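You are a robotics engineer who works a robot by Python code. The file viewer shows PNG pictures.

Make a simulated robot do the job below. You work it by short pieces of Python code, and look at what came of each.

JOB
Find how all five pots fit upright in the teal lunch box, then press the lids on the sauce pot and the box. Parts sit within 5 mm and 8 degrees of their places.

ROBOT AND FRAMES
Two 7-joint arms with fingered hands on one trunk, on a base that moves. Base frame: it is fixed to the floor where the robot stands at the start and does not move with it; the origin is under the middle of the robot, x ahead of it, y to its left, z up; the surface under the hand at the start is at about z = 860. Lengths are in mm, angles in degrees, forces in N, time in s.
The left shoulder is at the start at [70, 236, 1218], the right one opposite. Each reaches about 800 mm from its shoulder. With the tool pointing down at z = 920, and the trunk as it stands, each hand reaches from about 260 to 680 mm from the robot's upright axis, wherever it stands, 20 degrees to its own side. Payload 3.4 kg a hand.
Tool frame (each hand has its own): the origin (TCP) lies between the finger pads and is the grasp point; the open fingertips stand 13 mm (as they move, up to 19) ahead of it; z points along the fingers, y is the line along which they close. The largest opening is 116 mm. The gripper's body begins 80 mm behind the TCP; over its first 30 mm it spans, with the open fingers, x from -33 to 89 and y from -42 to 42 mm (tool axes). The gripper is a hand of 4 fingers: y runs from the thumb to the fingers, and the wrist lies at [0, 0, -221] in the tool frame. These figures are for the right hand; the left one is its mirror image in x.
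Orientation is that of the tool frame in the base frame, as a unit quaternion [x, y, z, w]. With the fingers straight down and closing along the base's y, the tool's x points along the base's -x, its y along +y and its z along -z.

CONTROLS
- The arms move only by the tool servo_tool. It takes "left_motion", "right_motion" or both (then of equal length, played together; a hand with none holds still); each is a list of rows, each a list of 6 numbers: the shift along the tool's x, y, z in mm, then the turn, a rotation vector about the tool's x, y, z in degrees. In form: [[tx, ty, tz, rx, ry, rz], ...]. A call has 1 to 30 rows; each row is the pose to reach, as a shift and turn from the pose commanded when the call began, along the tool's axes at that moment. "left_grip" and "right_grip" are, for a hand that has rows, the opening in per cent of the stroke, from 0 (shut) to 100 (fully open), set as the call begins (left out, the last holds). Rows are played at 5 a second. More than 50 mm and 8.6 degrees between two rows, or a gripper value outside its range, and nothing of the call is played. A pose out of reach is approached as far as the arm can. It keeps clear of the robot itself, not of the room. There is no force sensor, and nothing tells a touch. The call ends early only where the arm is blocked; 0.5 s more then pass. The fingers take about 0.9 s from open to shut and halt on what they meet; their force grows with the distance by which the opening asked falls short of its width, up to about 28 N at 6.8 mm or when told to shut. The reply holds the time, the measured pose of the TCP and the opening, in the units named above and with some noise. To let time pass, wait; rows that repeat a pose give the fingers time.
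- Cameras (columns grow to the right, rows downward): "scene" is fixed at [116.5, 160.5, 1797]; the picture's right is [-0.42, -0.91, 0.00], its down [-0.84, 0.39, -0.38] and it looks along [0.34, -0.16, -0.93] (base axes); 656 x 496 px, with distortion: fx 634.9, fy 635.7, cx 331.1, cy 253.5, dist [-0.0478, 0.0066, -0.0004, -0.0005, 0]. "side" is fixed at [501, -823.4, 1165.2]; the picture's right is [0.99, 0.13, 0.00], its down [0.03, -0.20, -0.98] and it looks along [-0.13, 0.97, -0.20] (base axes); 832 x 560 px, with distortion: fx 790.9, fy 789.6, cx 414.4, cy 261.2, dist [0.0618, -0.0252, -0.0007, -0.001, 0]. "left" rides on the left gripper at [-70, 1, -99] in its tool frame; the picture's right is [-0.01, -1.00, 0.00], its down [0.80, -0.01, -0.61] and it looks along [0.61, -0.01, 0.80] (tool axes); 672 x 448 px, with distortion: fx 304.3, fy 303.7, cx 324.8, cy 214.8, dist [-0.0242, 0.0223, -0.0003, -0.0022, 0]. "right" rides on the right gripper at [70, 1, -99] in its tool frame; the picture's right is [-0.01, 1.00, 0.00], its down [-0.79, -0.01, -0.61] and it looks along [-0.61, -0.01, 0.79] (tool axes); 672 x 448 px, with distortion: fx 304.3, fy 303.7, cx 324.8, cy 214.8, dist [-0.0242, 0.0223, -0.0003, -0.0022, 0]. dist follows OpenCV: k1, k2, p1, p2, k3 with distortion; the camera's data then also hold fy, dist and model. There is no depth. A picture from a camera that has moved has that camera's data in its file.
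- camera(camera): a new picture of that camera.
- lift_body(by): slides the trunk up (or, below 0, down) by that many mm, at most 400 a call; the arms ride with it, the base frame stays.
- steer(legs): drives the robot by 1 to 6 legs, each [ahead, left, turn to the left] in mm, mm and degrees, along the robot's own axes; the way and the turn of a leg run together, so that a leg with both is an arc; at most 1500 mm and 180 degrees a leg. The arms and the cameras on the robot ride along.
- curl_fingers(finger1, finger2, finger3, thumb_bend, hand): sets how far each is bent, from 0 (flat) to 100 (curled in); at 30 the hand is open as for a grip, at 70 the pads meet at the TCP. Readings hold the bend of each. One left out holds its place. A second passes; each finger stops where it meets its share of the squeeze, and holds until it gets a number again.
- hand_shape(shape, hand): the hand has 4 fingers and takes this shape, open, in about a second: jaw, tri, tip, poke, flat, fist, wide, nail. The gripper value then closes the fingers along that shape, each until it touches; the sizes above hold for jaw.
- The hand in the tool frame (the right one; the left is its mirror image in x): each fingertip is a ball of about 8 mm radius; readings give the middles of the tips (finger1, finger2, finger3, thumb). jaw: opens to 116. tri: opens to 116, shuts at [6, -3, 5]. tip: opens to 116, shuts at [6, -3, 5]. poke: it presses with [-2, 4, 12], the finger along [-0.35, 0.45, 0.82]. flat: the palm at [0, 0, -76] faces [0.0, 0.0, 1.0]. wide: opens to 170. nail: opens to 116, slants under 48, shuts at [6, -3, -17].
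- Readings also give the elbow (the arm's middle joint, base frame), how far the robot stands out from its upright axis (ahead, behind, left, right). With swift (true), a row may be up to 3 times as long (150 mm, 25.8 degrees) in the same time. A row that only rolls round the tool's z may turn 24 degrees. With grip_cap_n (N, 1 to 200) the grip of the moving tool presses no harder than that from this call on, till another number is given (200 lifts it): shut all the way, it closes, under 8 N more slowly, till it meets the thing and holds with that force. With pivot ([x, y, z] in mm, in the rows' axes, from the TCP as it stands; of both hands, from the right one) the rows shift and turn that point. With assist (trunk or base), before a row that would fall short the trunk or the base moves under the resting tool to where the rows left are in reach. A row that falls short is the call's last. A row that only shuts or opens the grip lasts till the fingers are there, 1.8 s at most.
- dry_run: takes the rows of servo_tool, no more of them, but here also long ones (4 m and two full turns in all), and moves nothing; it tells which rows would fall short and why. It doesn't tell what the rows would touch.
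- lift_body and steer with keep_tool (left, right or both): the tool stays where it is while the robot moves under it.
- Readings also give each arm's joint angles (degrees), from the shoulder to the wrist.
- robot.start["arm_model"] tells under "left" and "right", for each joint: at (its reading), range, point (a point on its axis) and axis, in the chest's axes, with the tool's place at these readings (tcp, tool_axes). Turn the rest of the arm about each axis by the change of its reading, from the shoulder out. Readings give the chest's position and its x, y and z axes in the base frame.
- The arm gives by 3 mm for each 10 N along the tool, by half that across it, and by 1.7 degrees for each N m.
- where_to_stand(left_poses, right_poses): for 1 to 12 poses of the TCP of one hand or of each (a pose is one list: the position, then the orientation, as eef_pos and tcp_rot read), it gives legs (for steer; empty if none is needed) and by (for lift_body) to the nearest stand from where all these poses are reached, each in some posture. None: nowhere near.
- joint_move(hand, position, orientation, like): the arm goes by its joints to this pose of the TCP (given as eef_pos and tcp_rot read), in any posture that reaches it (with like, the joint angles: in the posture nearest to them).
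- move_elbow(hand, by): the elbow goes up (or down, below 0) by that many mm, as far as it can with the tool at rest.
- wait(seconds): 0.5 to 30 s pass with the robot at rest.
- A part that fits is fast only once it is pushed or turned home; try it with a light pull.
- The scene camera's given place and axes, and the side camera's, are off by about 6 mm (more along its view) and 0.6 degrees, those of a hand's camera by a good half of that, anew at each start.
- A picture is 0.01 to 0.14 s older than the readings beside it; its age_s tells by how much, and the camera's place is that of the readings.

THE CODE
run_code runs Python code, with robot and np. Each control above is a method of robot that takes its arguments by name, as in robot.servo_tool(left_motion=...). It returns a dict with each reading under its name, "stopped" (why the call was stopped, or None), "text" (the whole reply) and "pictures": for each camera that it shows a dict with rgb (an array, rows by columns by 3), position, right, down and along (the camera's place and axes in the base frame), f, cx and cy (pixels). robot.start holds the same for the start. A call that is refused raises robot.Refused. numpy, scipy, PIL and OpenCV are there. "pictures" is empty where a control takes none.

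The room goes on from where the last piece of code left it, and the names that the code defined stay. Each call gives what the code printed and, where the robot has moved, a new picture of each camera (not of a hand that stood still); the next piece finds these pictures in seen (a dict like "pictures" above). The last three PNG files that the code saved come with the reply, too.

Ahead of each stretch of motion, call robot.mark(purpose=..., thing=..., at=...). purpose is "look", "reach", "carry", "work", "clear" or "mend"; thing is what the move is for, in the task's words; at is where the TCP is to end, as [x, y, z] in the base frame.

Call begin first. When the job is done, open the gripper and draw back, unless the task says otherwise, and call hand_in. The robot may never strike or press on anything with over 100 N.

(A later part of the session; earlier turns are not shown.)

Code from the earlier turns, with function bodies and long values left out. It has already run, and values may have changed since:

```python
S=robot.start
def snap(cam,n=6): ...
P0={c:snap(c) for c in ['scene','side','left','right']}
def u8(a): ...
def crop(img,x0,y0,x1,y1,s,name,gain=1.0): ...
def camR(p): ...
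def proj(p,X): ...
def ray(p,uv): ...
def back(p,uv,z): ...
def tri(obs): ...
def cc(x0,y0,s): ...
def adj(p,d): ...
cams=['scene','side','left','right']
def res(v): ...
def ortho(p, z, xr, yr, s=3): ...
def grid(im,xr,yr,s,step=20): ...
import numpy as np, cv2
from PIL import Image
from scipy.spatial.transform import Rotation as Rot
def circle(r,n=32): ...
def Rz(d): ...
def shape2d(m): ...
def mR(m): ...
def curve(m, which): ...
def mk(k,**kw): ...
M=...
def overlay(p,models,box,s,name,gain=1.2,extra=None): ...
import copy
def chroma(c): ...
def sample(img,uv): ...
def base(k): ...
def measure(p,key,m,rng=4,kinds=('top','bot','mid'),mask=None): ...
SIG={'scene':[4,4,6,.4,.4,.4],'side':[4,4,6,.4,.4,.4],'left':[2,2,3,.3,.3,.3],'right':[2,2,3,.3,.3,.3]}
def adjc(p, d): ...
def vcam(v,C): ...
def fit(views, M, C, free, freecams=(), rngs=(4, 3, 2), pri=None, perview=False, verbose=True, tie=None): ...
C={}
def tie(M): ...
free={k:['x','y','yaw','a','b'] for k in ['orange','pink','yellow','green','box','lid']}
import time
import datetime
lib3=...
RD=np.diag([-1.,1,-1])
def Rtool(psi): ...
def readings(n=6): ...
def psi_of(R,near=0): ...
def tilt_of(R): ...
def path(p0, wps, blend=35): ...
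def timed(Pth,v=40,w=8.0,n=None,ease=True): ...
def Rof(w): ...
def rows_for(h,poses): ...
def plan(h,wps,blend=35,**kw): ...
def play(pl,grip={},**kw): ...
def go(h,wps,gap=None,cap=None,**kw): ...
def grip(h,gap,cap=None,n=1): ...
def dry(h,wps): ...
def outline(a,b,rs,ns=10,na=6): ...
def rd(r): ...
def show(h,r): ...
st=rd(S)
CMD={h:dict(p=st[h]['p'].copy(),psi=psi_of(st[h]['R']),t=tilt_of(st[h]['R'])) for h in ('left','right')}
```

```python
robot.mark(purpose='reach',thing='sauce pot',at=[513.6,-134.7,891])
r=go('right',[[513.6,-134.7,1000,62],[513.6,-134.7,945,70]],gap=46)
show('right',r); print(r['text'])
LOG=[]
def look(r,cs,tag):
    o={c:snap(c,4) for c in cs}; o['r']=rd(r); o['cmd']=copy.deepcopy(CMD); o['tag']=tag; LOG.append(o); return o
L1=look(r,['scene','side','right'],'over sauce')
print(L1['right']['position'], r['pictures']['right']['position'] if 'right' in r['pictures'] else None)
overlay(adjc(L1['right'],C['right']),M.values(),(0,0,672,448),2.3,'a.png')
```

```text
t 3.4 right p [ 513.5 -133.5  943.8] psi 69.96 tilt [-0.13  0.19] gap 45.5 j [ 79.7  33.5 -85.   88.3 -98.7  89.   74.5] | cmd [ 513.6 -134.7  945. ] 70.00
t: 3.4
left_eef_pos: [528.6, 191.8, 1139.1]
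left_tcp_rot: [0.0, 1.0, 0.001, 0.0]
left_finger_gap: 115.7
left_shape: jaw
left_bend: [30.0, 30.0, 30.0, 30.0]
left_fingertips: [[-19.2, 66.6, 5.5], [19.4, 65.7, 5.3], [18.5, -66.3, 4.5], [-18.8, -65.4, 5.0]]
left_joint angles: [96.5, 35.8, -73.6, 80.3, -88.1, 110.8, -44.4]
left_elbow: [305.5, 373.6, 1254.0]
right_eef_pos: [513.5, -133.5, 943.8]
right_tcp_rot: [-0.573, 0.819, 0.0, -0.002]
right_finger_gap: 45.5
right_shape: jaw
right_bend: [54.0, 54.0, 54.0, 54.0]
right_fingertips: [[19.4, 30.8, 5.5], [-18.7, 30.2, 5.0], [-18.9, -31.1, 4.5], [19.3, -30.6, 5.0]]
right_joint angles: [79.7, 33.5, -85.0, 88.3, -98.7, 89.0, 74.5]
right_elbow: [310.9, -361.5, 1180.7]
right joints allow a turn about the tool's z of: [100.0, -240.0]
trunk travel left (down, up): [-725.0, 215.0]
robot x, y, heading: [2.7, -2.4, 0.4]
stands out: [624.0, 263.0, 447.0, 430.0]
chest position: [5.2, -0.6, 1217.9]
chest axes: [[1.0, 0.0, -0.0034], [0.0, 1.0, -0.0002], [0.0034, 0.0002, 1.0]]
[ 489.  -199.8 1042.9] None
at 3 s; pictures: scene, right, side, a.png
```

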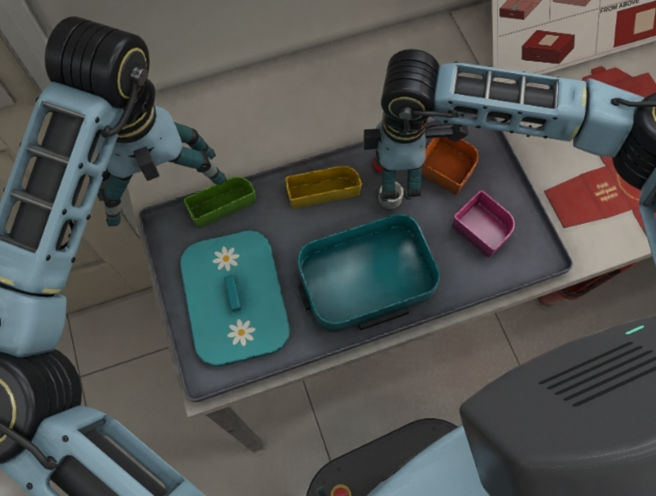

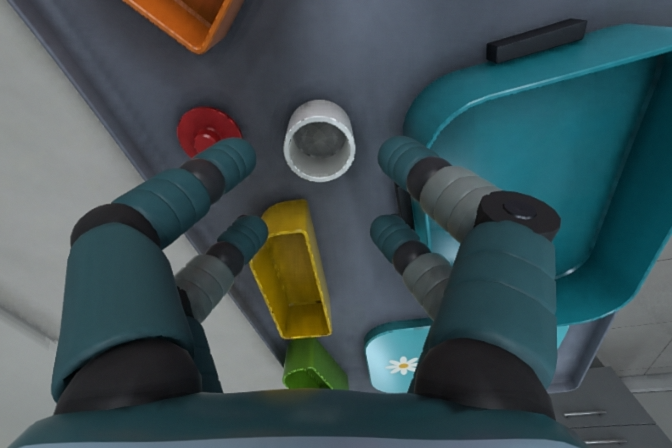

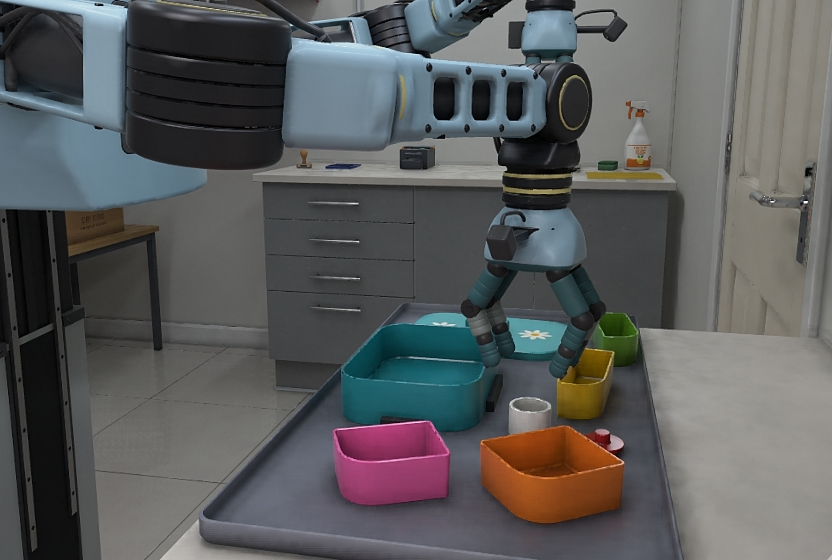

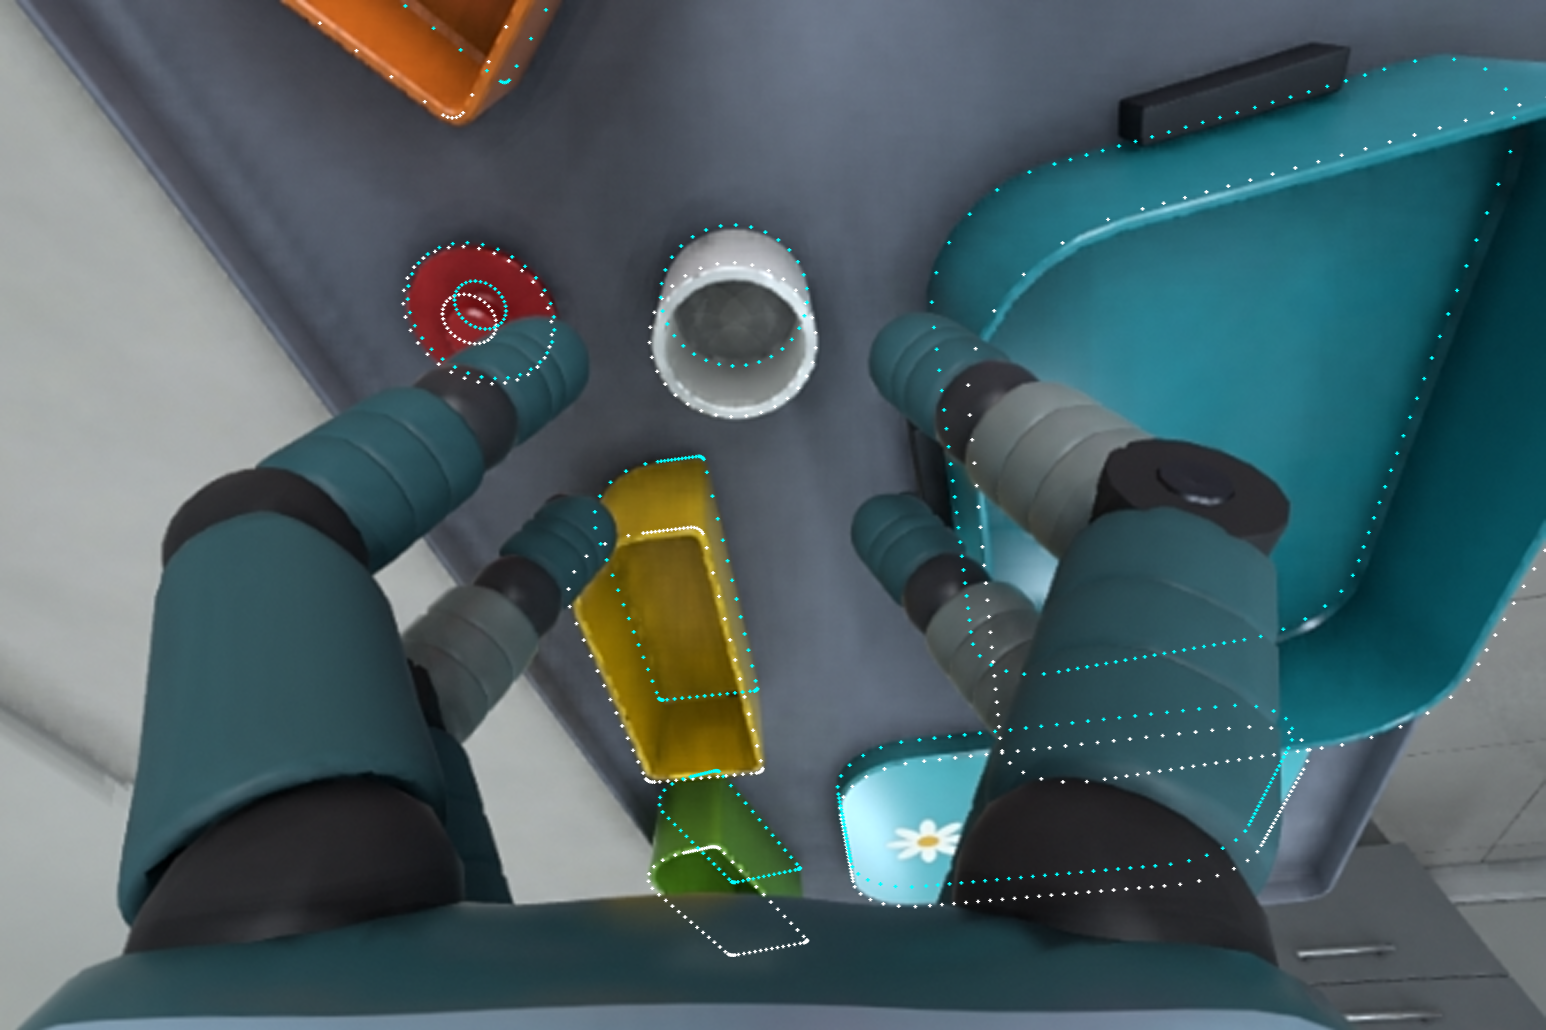

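```python
def marks(p,pts,box,s,name,gain=1.3,rad=None):
    x0,y0,x1,y1=box
    im=u8(cv2.resize(np.ascontiguousarray(p['rgb'][y0:y1,x0:x1]).astype(np.float32),None,fx=s,fy=s,interpolation=cv2.INTER_CUBIC)*gain).copy()
    pts=np.atleast_2d(pts); uv=(proj(p,pts)-[x0,y0]+.5)*s-.5
    for i,(q,X) in enumerate(zip(uv,pts)):
        c=(int(round(q[0]*16)),int(round(q[1]*16))); cv2.circle(im,c,32,(255,0,0),-1,cv2.LINE_AA,4)
        if rad is not None:
            rr=rad[i] if np.ndim(rad) else rad
            v=X-p['position'];v/=np.linalg.norm(v);e1=np.cross(v,[0.3,0.2,1]);e1/=np.linalg.norm(e1);e2=np.cross(v,e1);an=np.linspace(0,6.283,40)[:,None]
            w=(proj(p,X+rr*(np.cos(an)*e1+np.sin(an)*e2))-[x0,y0]+.5)*s-.5
            cv2.polylines(im,[np.round(w*16).astype(np.int32)],True,(255,255,0),1,cv2.LINE_AA,4)
    Image.fromarray(im).save(name)
def tipsW(s): return s['tips']@s['R'].T+s['p']
s=L1['r']['right']
marks(adjc(L1['side'],C['side']),tipsW(s),(440,230,630,400),7,'a.png',1.6,8)
marks(adjc(L1['right'],C['right']),tipsW(s),(150,100,520,330),4,'b.png',1.3,8)
marks(adjc(P0['side'],C['side']),np.vstack([tipsW(st['right']),tipsW(st['left'])]),(420,10,600,180),7,'c.png',1.5,8)
```

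```text
at 3 s; pictures: a.png, b.png, c.png
```

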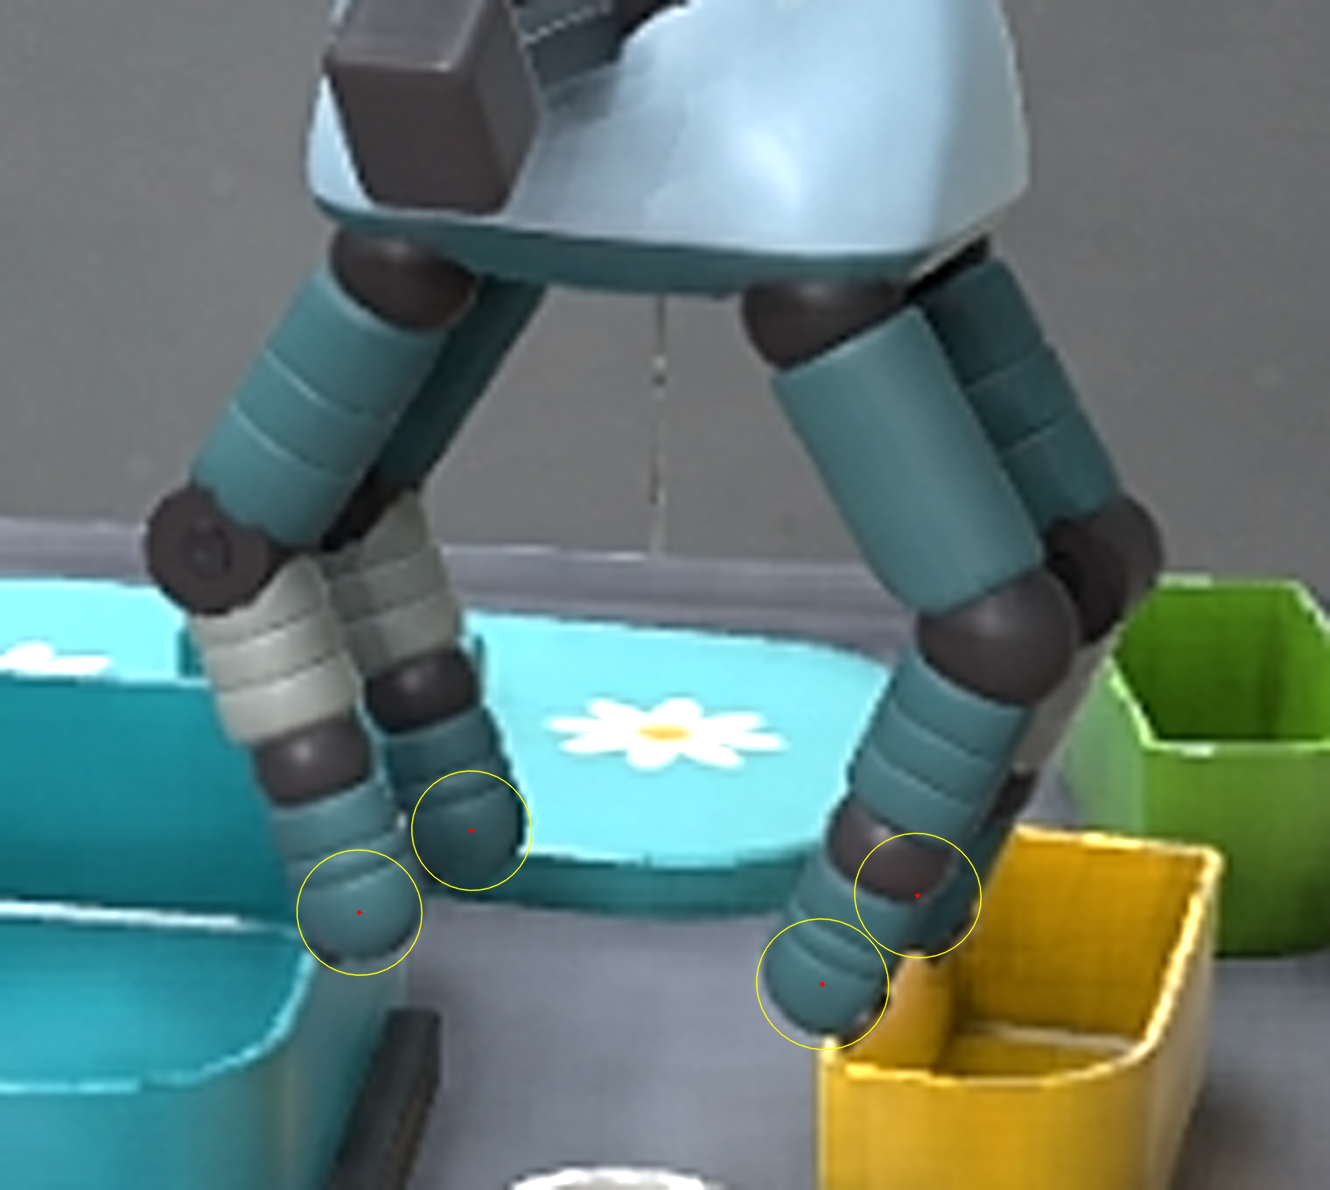

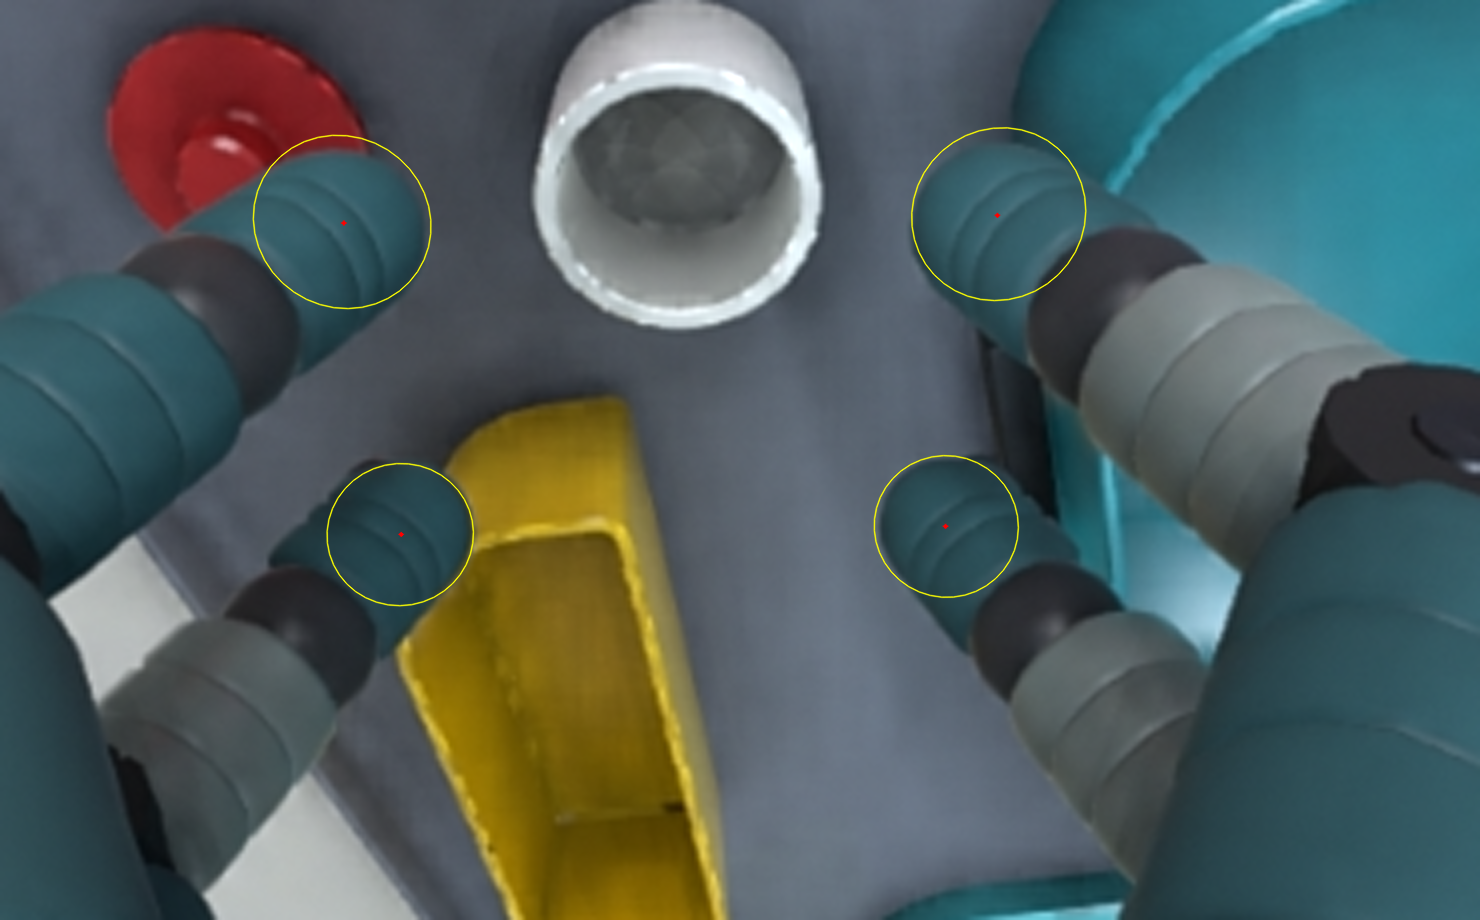

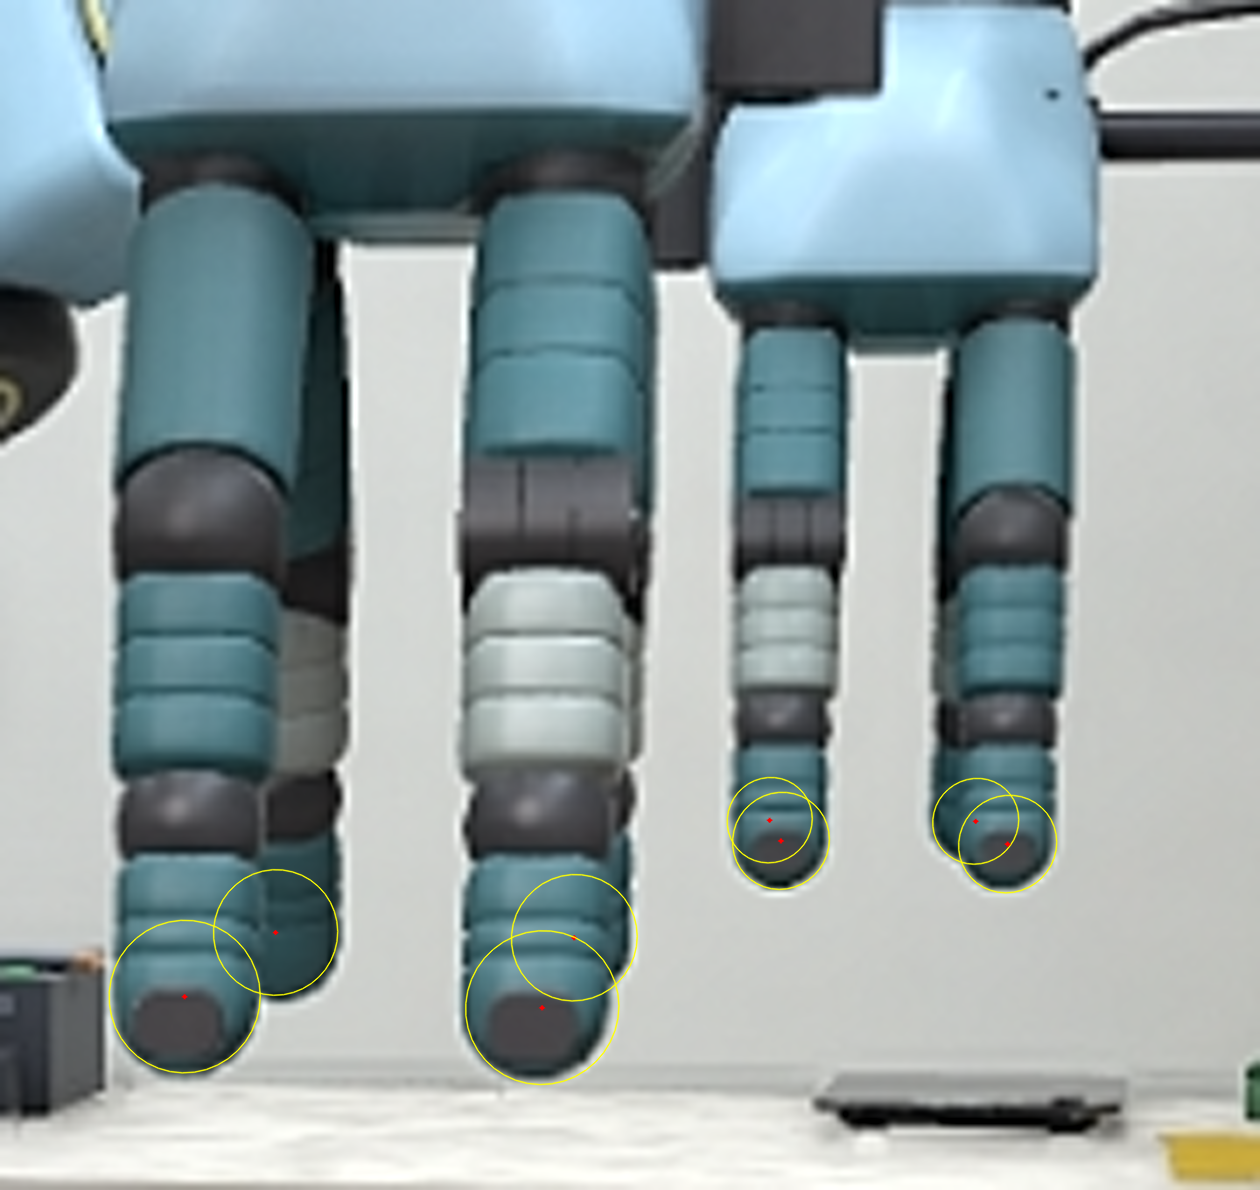

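```python
def toolplane(p,s,uv,xt):
    d=ray(p,uv)[0]@s['R']; o=(p['position']-s['p'])@s['R']; return o+d*(xt-o[0])/d[0]
f=cc(440,230,7); q=adjc(L1['side'],C['side'])
for nm,pts in [('f1',[(403,262),(240,540),(312,755),(357,900)]),('th',[(820,312),(997,640),(890,845),(822,975)])]:
    J=np.array([toolplane(q,s,f(*a),19) for a in pts]); d=np.diff(J,axis=0)
    print(nm,J[:,1:].round(1).tolist(),np.linalg.norm(d,axis=1),np.degrees(np.arctan2(d[:,1],d[:,2])))
# camera pose in the tool frame from the readings
for ss_,p in [(st['right'],P0['right']),(s,L1['right']),(st['left'],P0['left'])]:
    print((p['position']-ss_['p'])@ss_['R'],(camR(p)@ss_['R']).ravel().round(4).tolist())
crop(P0['right']['rgb'],20,110,260,420,4,'a.png',1.8)
crop(P0['scene']['rgb'],90,90,240,240,7,'b.png',1.6)
```

```text
f1 [[27.0, -80.4], [48.5, -41.6], [37.9, -14.4], [31.3, 4.1]] [44.27 29.25 19.62] [ 29.01 -21.25 -19.83]
th [[-27.0, -79.5], [-50.4, -41.6], [-38.4, -14.0], [-30.5, 4.0]] [44.63 30.1  19.61] [-31.67  23.6   23.69]
[ 70.6   -0.2  -98.36] [-0.0092, 1.0, -0.0007, -0.7944, -0.0077, -0.6074, -0.6073, -0.005, 0.7944]
[ 71.01   0.52 -98.87] [-0.0085, 1.0, 0.0002, -0.7951, -0.0067, -0.6065, -0.6064, -0.0053, 0.7951]
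[-68.    1.6 -99.2] [-0.0098, -1.0, -0.0016, 0.7936, -0.0068, -0.6084, 0.6084, -0.0072, 0.7936]
at 3 s; pictures: a.png, b.png
```

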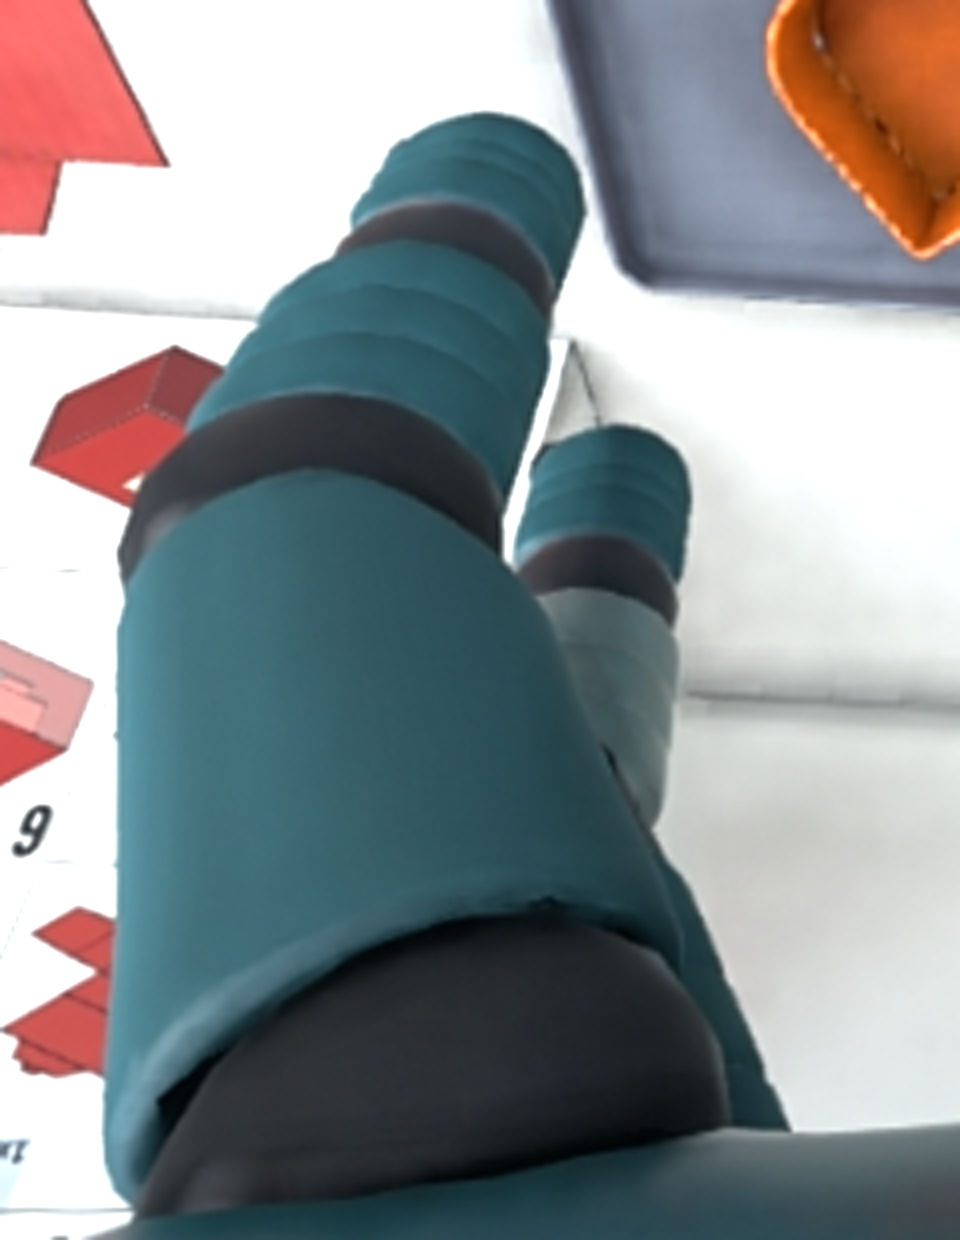

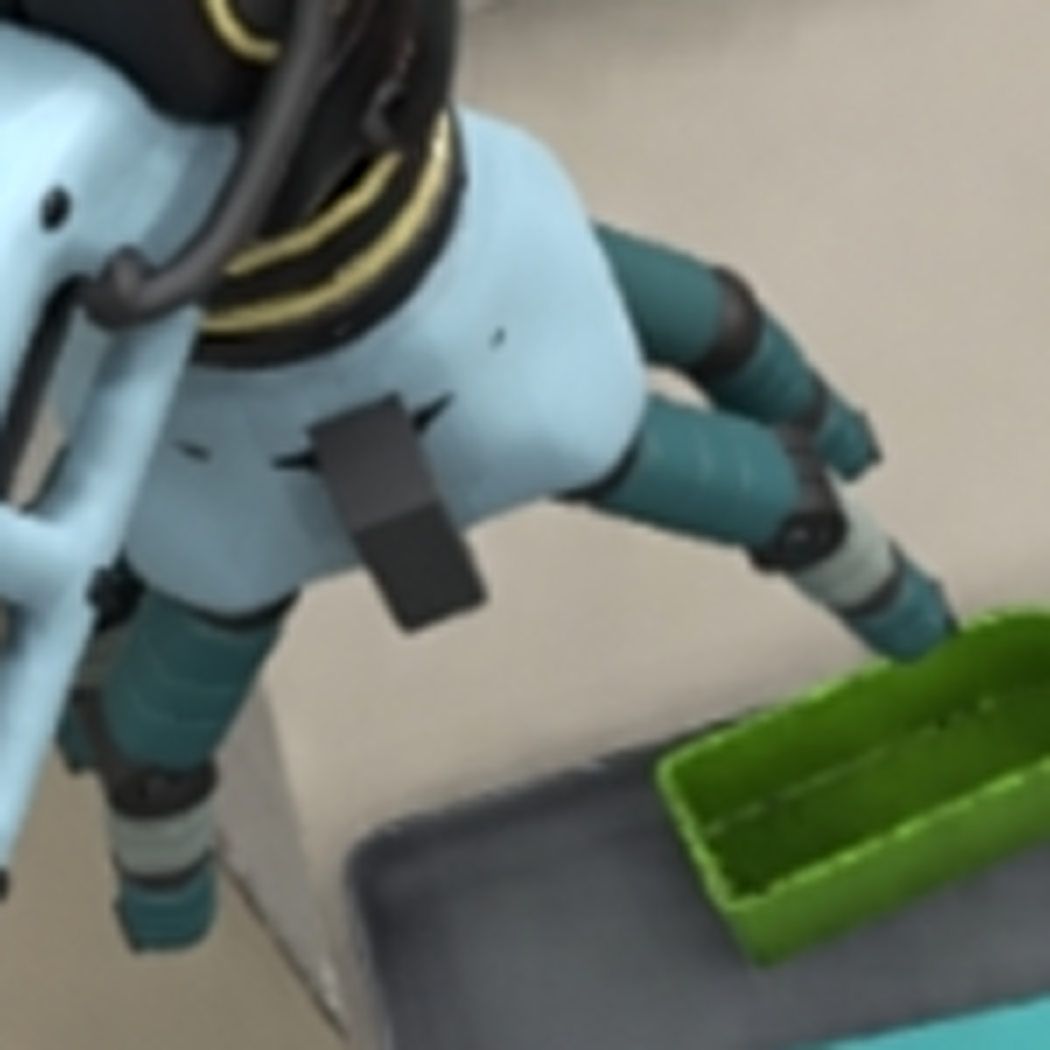

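```python
lib4=r'''
def fingermask(p,s,extra=2.0):
    # rough mask of the hand in picture p, from readings s
    H,W=p['rgb'].shape[:2]; mk_=np.zeros((H,W),np.uint8); R=camR(p)
    for t in s['tips']:
        sg=np.sign(t[1]) if abs(t[1])>2 else 1; b=np.array([np.sign(t[0])*19,sg*27,-80.]); d=t-b; L=min(np.linalg.norm(d),93.9); u=d/np.linalg.norm(d)
        a=(44.5**2-49.5**2+L*L)/(2*L); hh=np.sqrt(max(44.5**2-a*a,0)); n=np.array([0,u[2],-u[1]])*sg; m_=b+a*u+hh*n
        for A,B,r0,r1 in [(b,m_,12,11.5),(m_,t,10.5,8)]:
            for k in np.linspace(0,1,14):
                X=(A+(B-A)*k)@s['R'].T+s['p']; c=R@(X-p['position']); r=r0+(r1-r0)*k+extra
                if c[2]<r+3: continue
                v=X-p['position'];v/=np.linalg.norm(v);e1=np.cross(v,[0.3,0.2,1]);e1/=np.linalg.norm(e1);e2=np.cross(v,e1);an=np.linspace(0,6.283,16)[:,None]
                w=np.clip(proj(p,X+r*(np.cos(an)*e1+np.sin(an)*e2)),-2000,3000); cv2.fillConvexPoly(mk_,np.round(w).astype(np.int32),1)
    return mk_
def fit(views,M,C,free,freecams=(),rngs=(4,3,2),pri=None,perview=False,verbose=True,tie=None,iters=4):
    idx=[(k,a) for k in free for a in free[k]]
    pv=[v for v in views if perview and v['cam'] in('left','right')]
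    for v in pv: v.setdefault('d',np.zeros(6))
    def put(x):
        for (k,a),val in zip(idx,x): M[k][a]=float(val)
        o=len(idx)
        for c in freecams: C[c]=x[o:o+6].copy(); o+=6
        for v in pv: v['d']=x[o:o+6].copy(); o+=6
        if tie: tie(M)
    x=np.r_[[M[k].get(a,0.) for k,a in idx],np.ravel([C[c] for c in freecams]),np.ravel([v['d'] for v in pv])]; x0=x.copy(); put(x)
    keyM=lambda k:tuple(M[k].values()); keyV=lambda v:(C[v['cam']].tobytes(),v['d'].tobytes() if 'd' in v else 0)
    for rng in rngs:
        G=[]
        for vi,v in enumerate(views):
            q=vcam(v,C); v['pts']=[]
            for k in v['objs']:
                kinds=v.get('kinds',{}).get(k,KINDS.get(base(k),('top','bot','mid')))
                ms=measure(q,k,M[k],rng,kinds,v.get('mask'))
                for wh in ('top','bot','mid'):
                    e=[a for a in ms if a[0]==wh]
                    if e:
                        G.append((vi,k,wh,np.array([a[1] for a in e]),np.array([a[2] for a in e]),np.array([a[3] for a in e]))); v['pts']+=[a[2] for a in e]
        cq={};cv={};cr={}
        def raw():
            kv=[keyV(v) for v in views]; km={k:keyM(k) for k in M}; r=[]
            for vi,v in enumerate(views):
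                if (vi,kv[vi]) not in cq: cq[vi,kv[vi]]=vcam(v,C)
            for gi,(vi,k,wh,ii,uv,n) in enumerate(G):
                kk=(gi,kv[vi],km[k])
                if kk not in cr:
                    if (k,wh,km[k]) not in cv: cv[k,wh,km[k]]=curve(M[k],wh)[0]
                    cr[kk]=((proj(cq[vi,kv[vi]],cv[k,wh,km[k]][ii])-uv)*n).sum(1)
                r.append(cr[kk])
            return r,[cq[vi,kv[vi]] for vi in range(len(views))]
        def res(x):
            put(x); r,Q=raw(); pr=[C[c]/SIG[c] for c in freecams]+[v['d']/[.25,.25,.25,.06,.06,.06] for v in pv]+[(x-x0)[:len(idx)]*.05]
            if pri: pr.append(np.atleast_1d(pri(M,Q)))
            return np.concatenate(r),np.concatenate(pr)
        wg=np.concatenate([np.full(len(g[3]),{'bot':.5,'mid':.7,'top':1}[g[2]]*views[g[0]].get('wt',1)) for g in G])
        for it in range(iters):
            r,pr=res(x); J=[];Jp=[]
            for i in range(len(x)):
                y=x.copy(); y[i]+=1e-3; a,b=res(y); J.append((a-r)*1e3);Jp.append((b-pr)*1e3)
            J=np.array(J).T;Jp=np.array(Jp).T; dx=np.zeros(len(x))
            for k_ in range(8):
                w=(wg*1.2)**2/(1+((r+J@dx)/(.25*rng))**2); Hs=J.T@(J*w[:,None])+Jp.T@Jp
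                dx=-np.linalg.solve(Hs,J.T@(w*r)+Jp.T@pr)
            x=x+dx; cq.clear();cv.clear();cr.clear()
            if np.abs(dx).max()<.05: break
        put(x)
    r,Q=raw(); sd=np.sqrt(np.diag(np.linalg.inv(Hs)))
    if verbose:
        for k in free: print(k,' '.join('%s=%.2f(%.2f)'%(a,M[k][a],sd[idx.index((k,a))]) for a in free[k]))
        for c in freecams: print(c,C[c])
        for vi,v in enumerate(views):
            a=[x for x,g in zip(r,G) if g[0]==vi]
            if a: a=np.concatenate(a); print(' view',vi,v['cam'],len(a),'med %.2f'%np.median(np.abs(a)),v.get('d',''))
    return G,r
KINDS={'lid':('top','bot'),'cap':('top','bot'),'sauce':('top','bot')}
def mkview(L,cam,objs,**kw):
    v=dict(p=L[cam],cam=cam,objs=objs,L=L,**kw); q=adjc(L[cam],C[cam]); m=np.zeros(q['rgb'].shape[:2],np.uint8)
    for h in ('left','right'):
        if cam in (h,'scene','side'): m|=fingermask(q,L['r'][h])
    if cam in('left','right'): m[385:]=1
    v['mask']=m; return v
'''
exec(lib4)
P0['r']=st
ALL=['orange','pink','yellow','green','box','lid','sauce','cap']
V=[mkview(P0,c,ALL) for c in cams]+[mkview(L1,'right',ALL)]
for k in ['orange','pink','yellow','green']: M[k]['r']=3.5
t0=time.time()
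G,r=fit(V,M,C,free,cams,tie=tie,perview=True,rngs=(5,3,2));print(time.time()-t0)
overlay(vcam(V[4],C),M.values(),(100,0,672,400),2.7,'a.png',extra=np.array(V[4]['pts']))
Image.fromarray(u8(L1['right']['rgb']*(1-.5*V[4]['mask'][...,None]))).save('b.png')
```

```text
orange x=526.85(0.63) y=-249.89(0.64) yaw=-149.51(0.31) a=83.28(0.34) b=78.33(0.32) z=902.08(1.71) h=35.24(0.31) tp=1.49(0.23) R=27.26(0.62)
pink x=401.66(0.61) y=-247.76(0.64) yaw=-159.50(0.33) a=83.21(0.41) b=68.30(0.38)
yellow x=570.96(0.64) y=-39.32(0.64) yaw=-101.65(0.23) a=118.19(0.42) b=43.27(0.25)
green x=616.50(0.94) y=122.88(0.91) yaw=-87.00(0.37) a=108.60(0.58) b=43.05(0.39)
box x=404.34(0.54) y=-39.03(0.60) yaw=-95.02(0.18) a=198.46(0.49) b=137.70(0.45) z=910.68(1.69) h=44.45(0.69) tp=0.95(0.32) R=32.75(0.56)
lid x=461.17(0.88) y=162.92(0.90) yaw=-10.27(0.20) a=203.01(0.73) b=144.64(0.48) z=875.59(1.77) h=10.13(0.58) R=36.20(0.78)
sauce x=512.89(0.53) y=-134.30(0.56) z=894.49(1.73) a=38.07(0.29) h=26.65(0.98)
cap x=575.88(0.64) y=-154.16(0.63) z=871.44(1.77) a=37.36(0.33)
scene [ 4.42 -1.57 -9.56  0.25  0.04 -0.19]
side [-1.58 -0.38 -4.98  0.23 -0.06 -0.07]
left [-0.29 -1.02  2.26  0.15 -0.28  0.03]
right [ 3.1  -0.51 -1.26 -0.19  0.12 -0.  ]
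 view 0 scene 580 med 0.17 
 view 1 side 557 med 0.16 
 view 2 left 323 med 0.14 [-0.   -0.02  0.02  0.01 -0.01  0.  ]
 view 3 right 385 med 0.14 [ 0.05 -0.04  0.08  0.    0.   -0.  ]
 view 4 right 276 med 0.20 [-0.    0.03 -0.09 -0.01  0.    0.  ]
7.433069705963135
at 3 s; pictures: a.png, b.png
```

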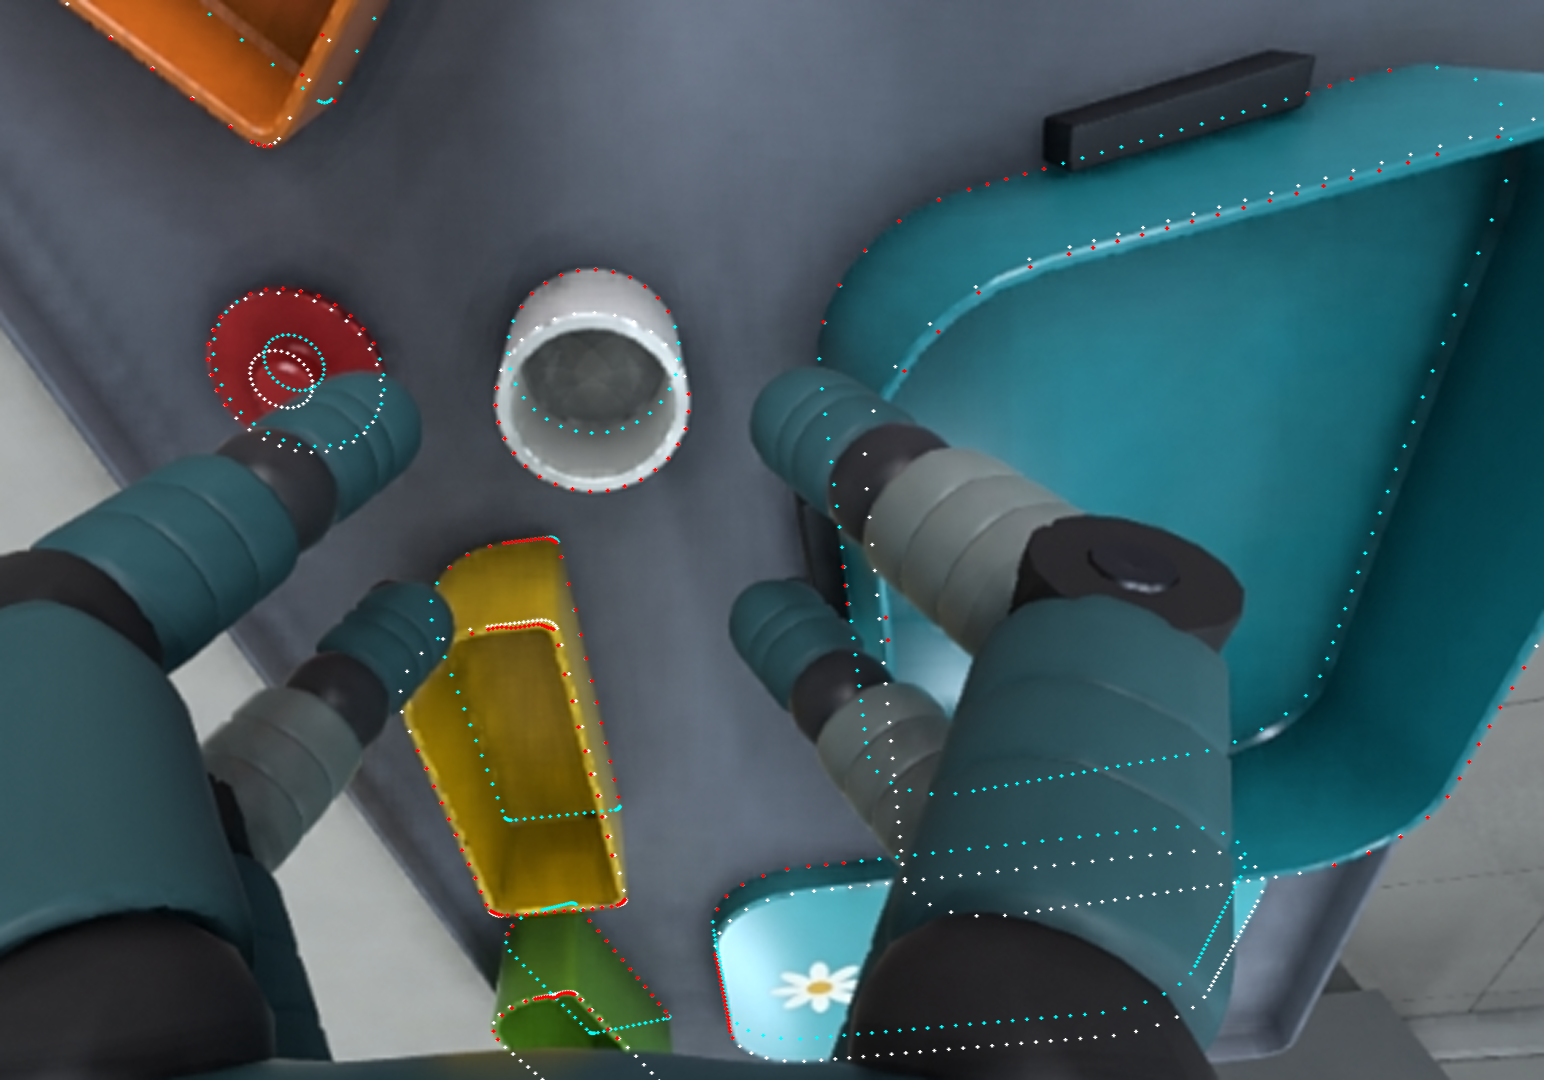

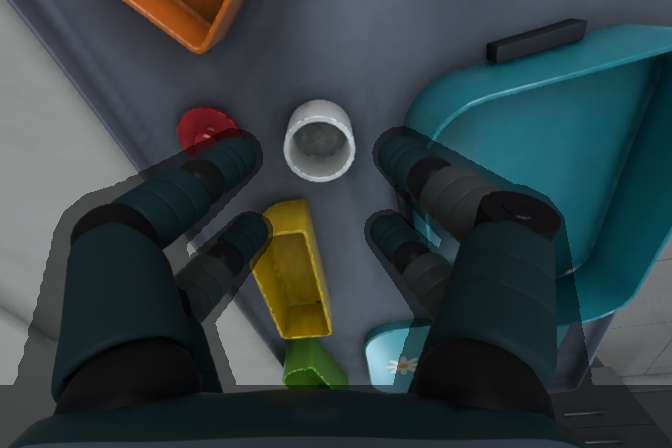

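```python
r=go('right',[[513.0,-135.0,893,70]],gap=34,v=16)
show('right',r)
L2a=look(r,['right','side'],'at sauce open')
r=grip('right',0,cap=8)
show('right',r); print(r['right_fingertips'])
L2=look(r,['scene','side','right'],'sauce gripped')
overlay(adjc(L2['right'],C['right']),[M['sauce'],M['box']],(150,50,550,330),3.5,'a.png')
overlay(adjc(L2['side'],C['side']),[M['sauce']],(440,310,630,470),7,'b.png')
```

```text
t 4.7 right p [ 511.3 -134.3  893.6] psi 69.96 tilt [-0.04  0.25] gap 33.1 j [  76.8   32.7  -89.5   86.  -100.7   82.8   73.9] | cmd [ 513. -135.  893.] 70.00
t 6.3 right p [ 511.3 -134.4  893.7] psi 69.96 tilt [-0.13  0.19] gap 16.0 j [  76.8   32.7  -89.4   86.  -100.8   82.8   74. ] | cmd [ 513. -135.  893.] 70.00
[[19.1, 11.7, 3.2], [-18.4, 15.6, 3.7], [-18.9, -12.4, 3.2], [18.5, -14.1, 3.4]]
at 6 s; pictures: scene, right, side, a.png, b.png
```

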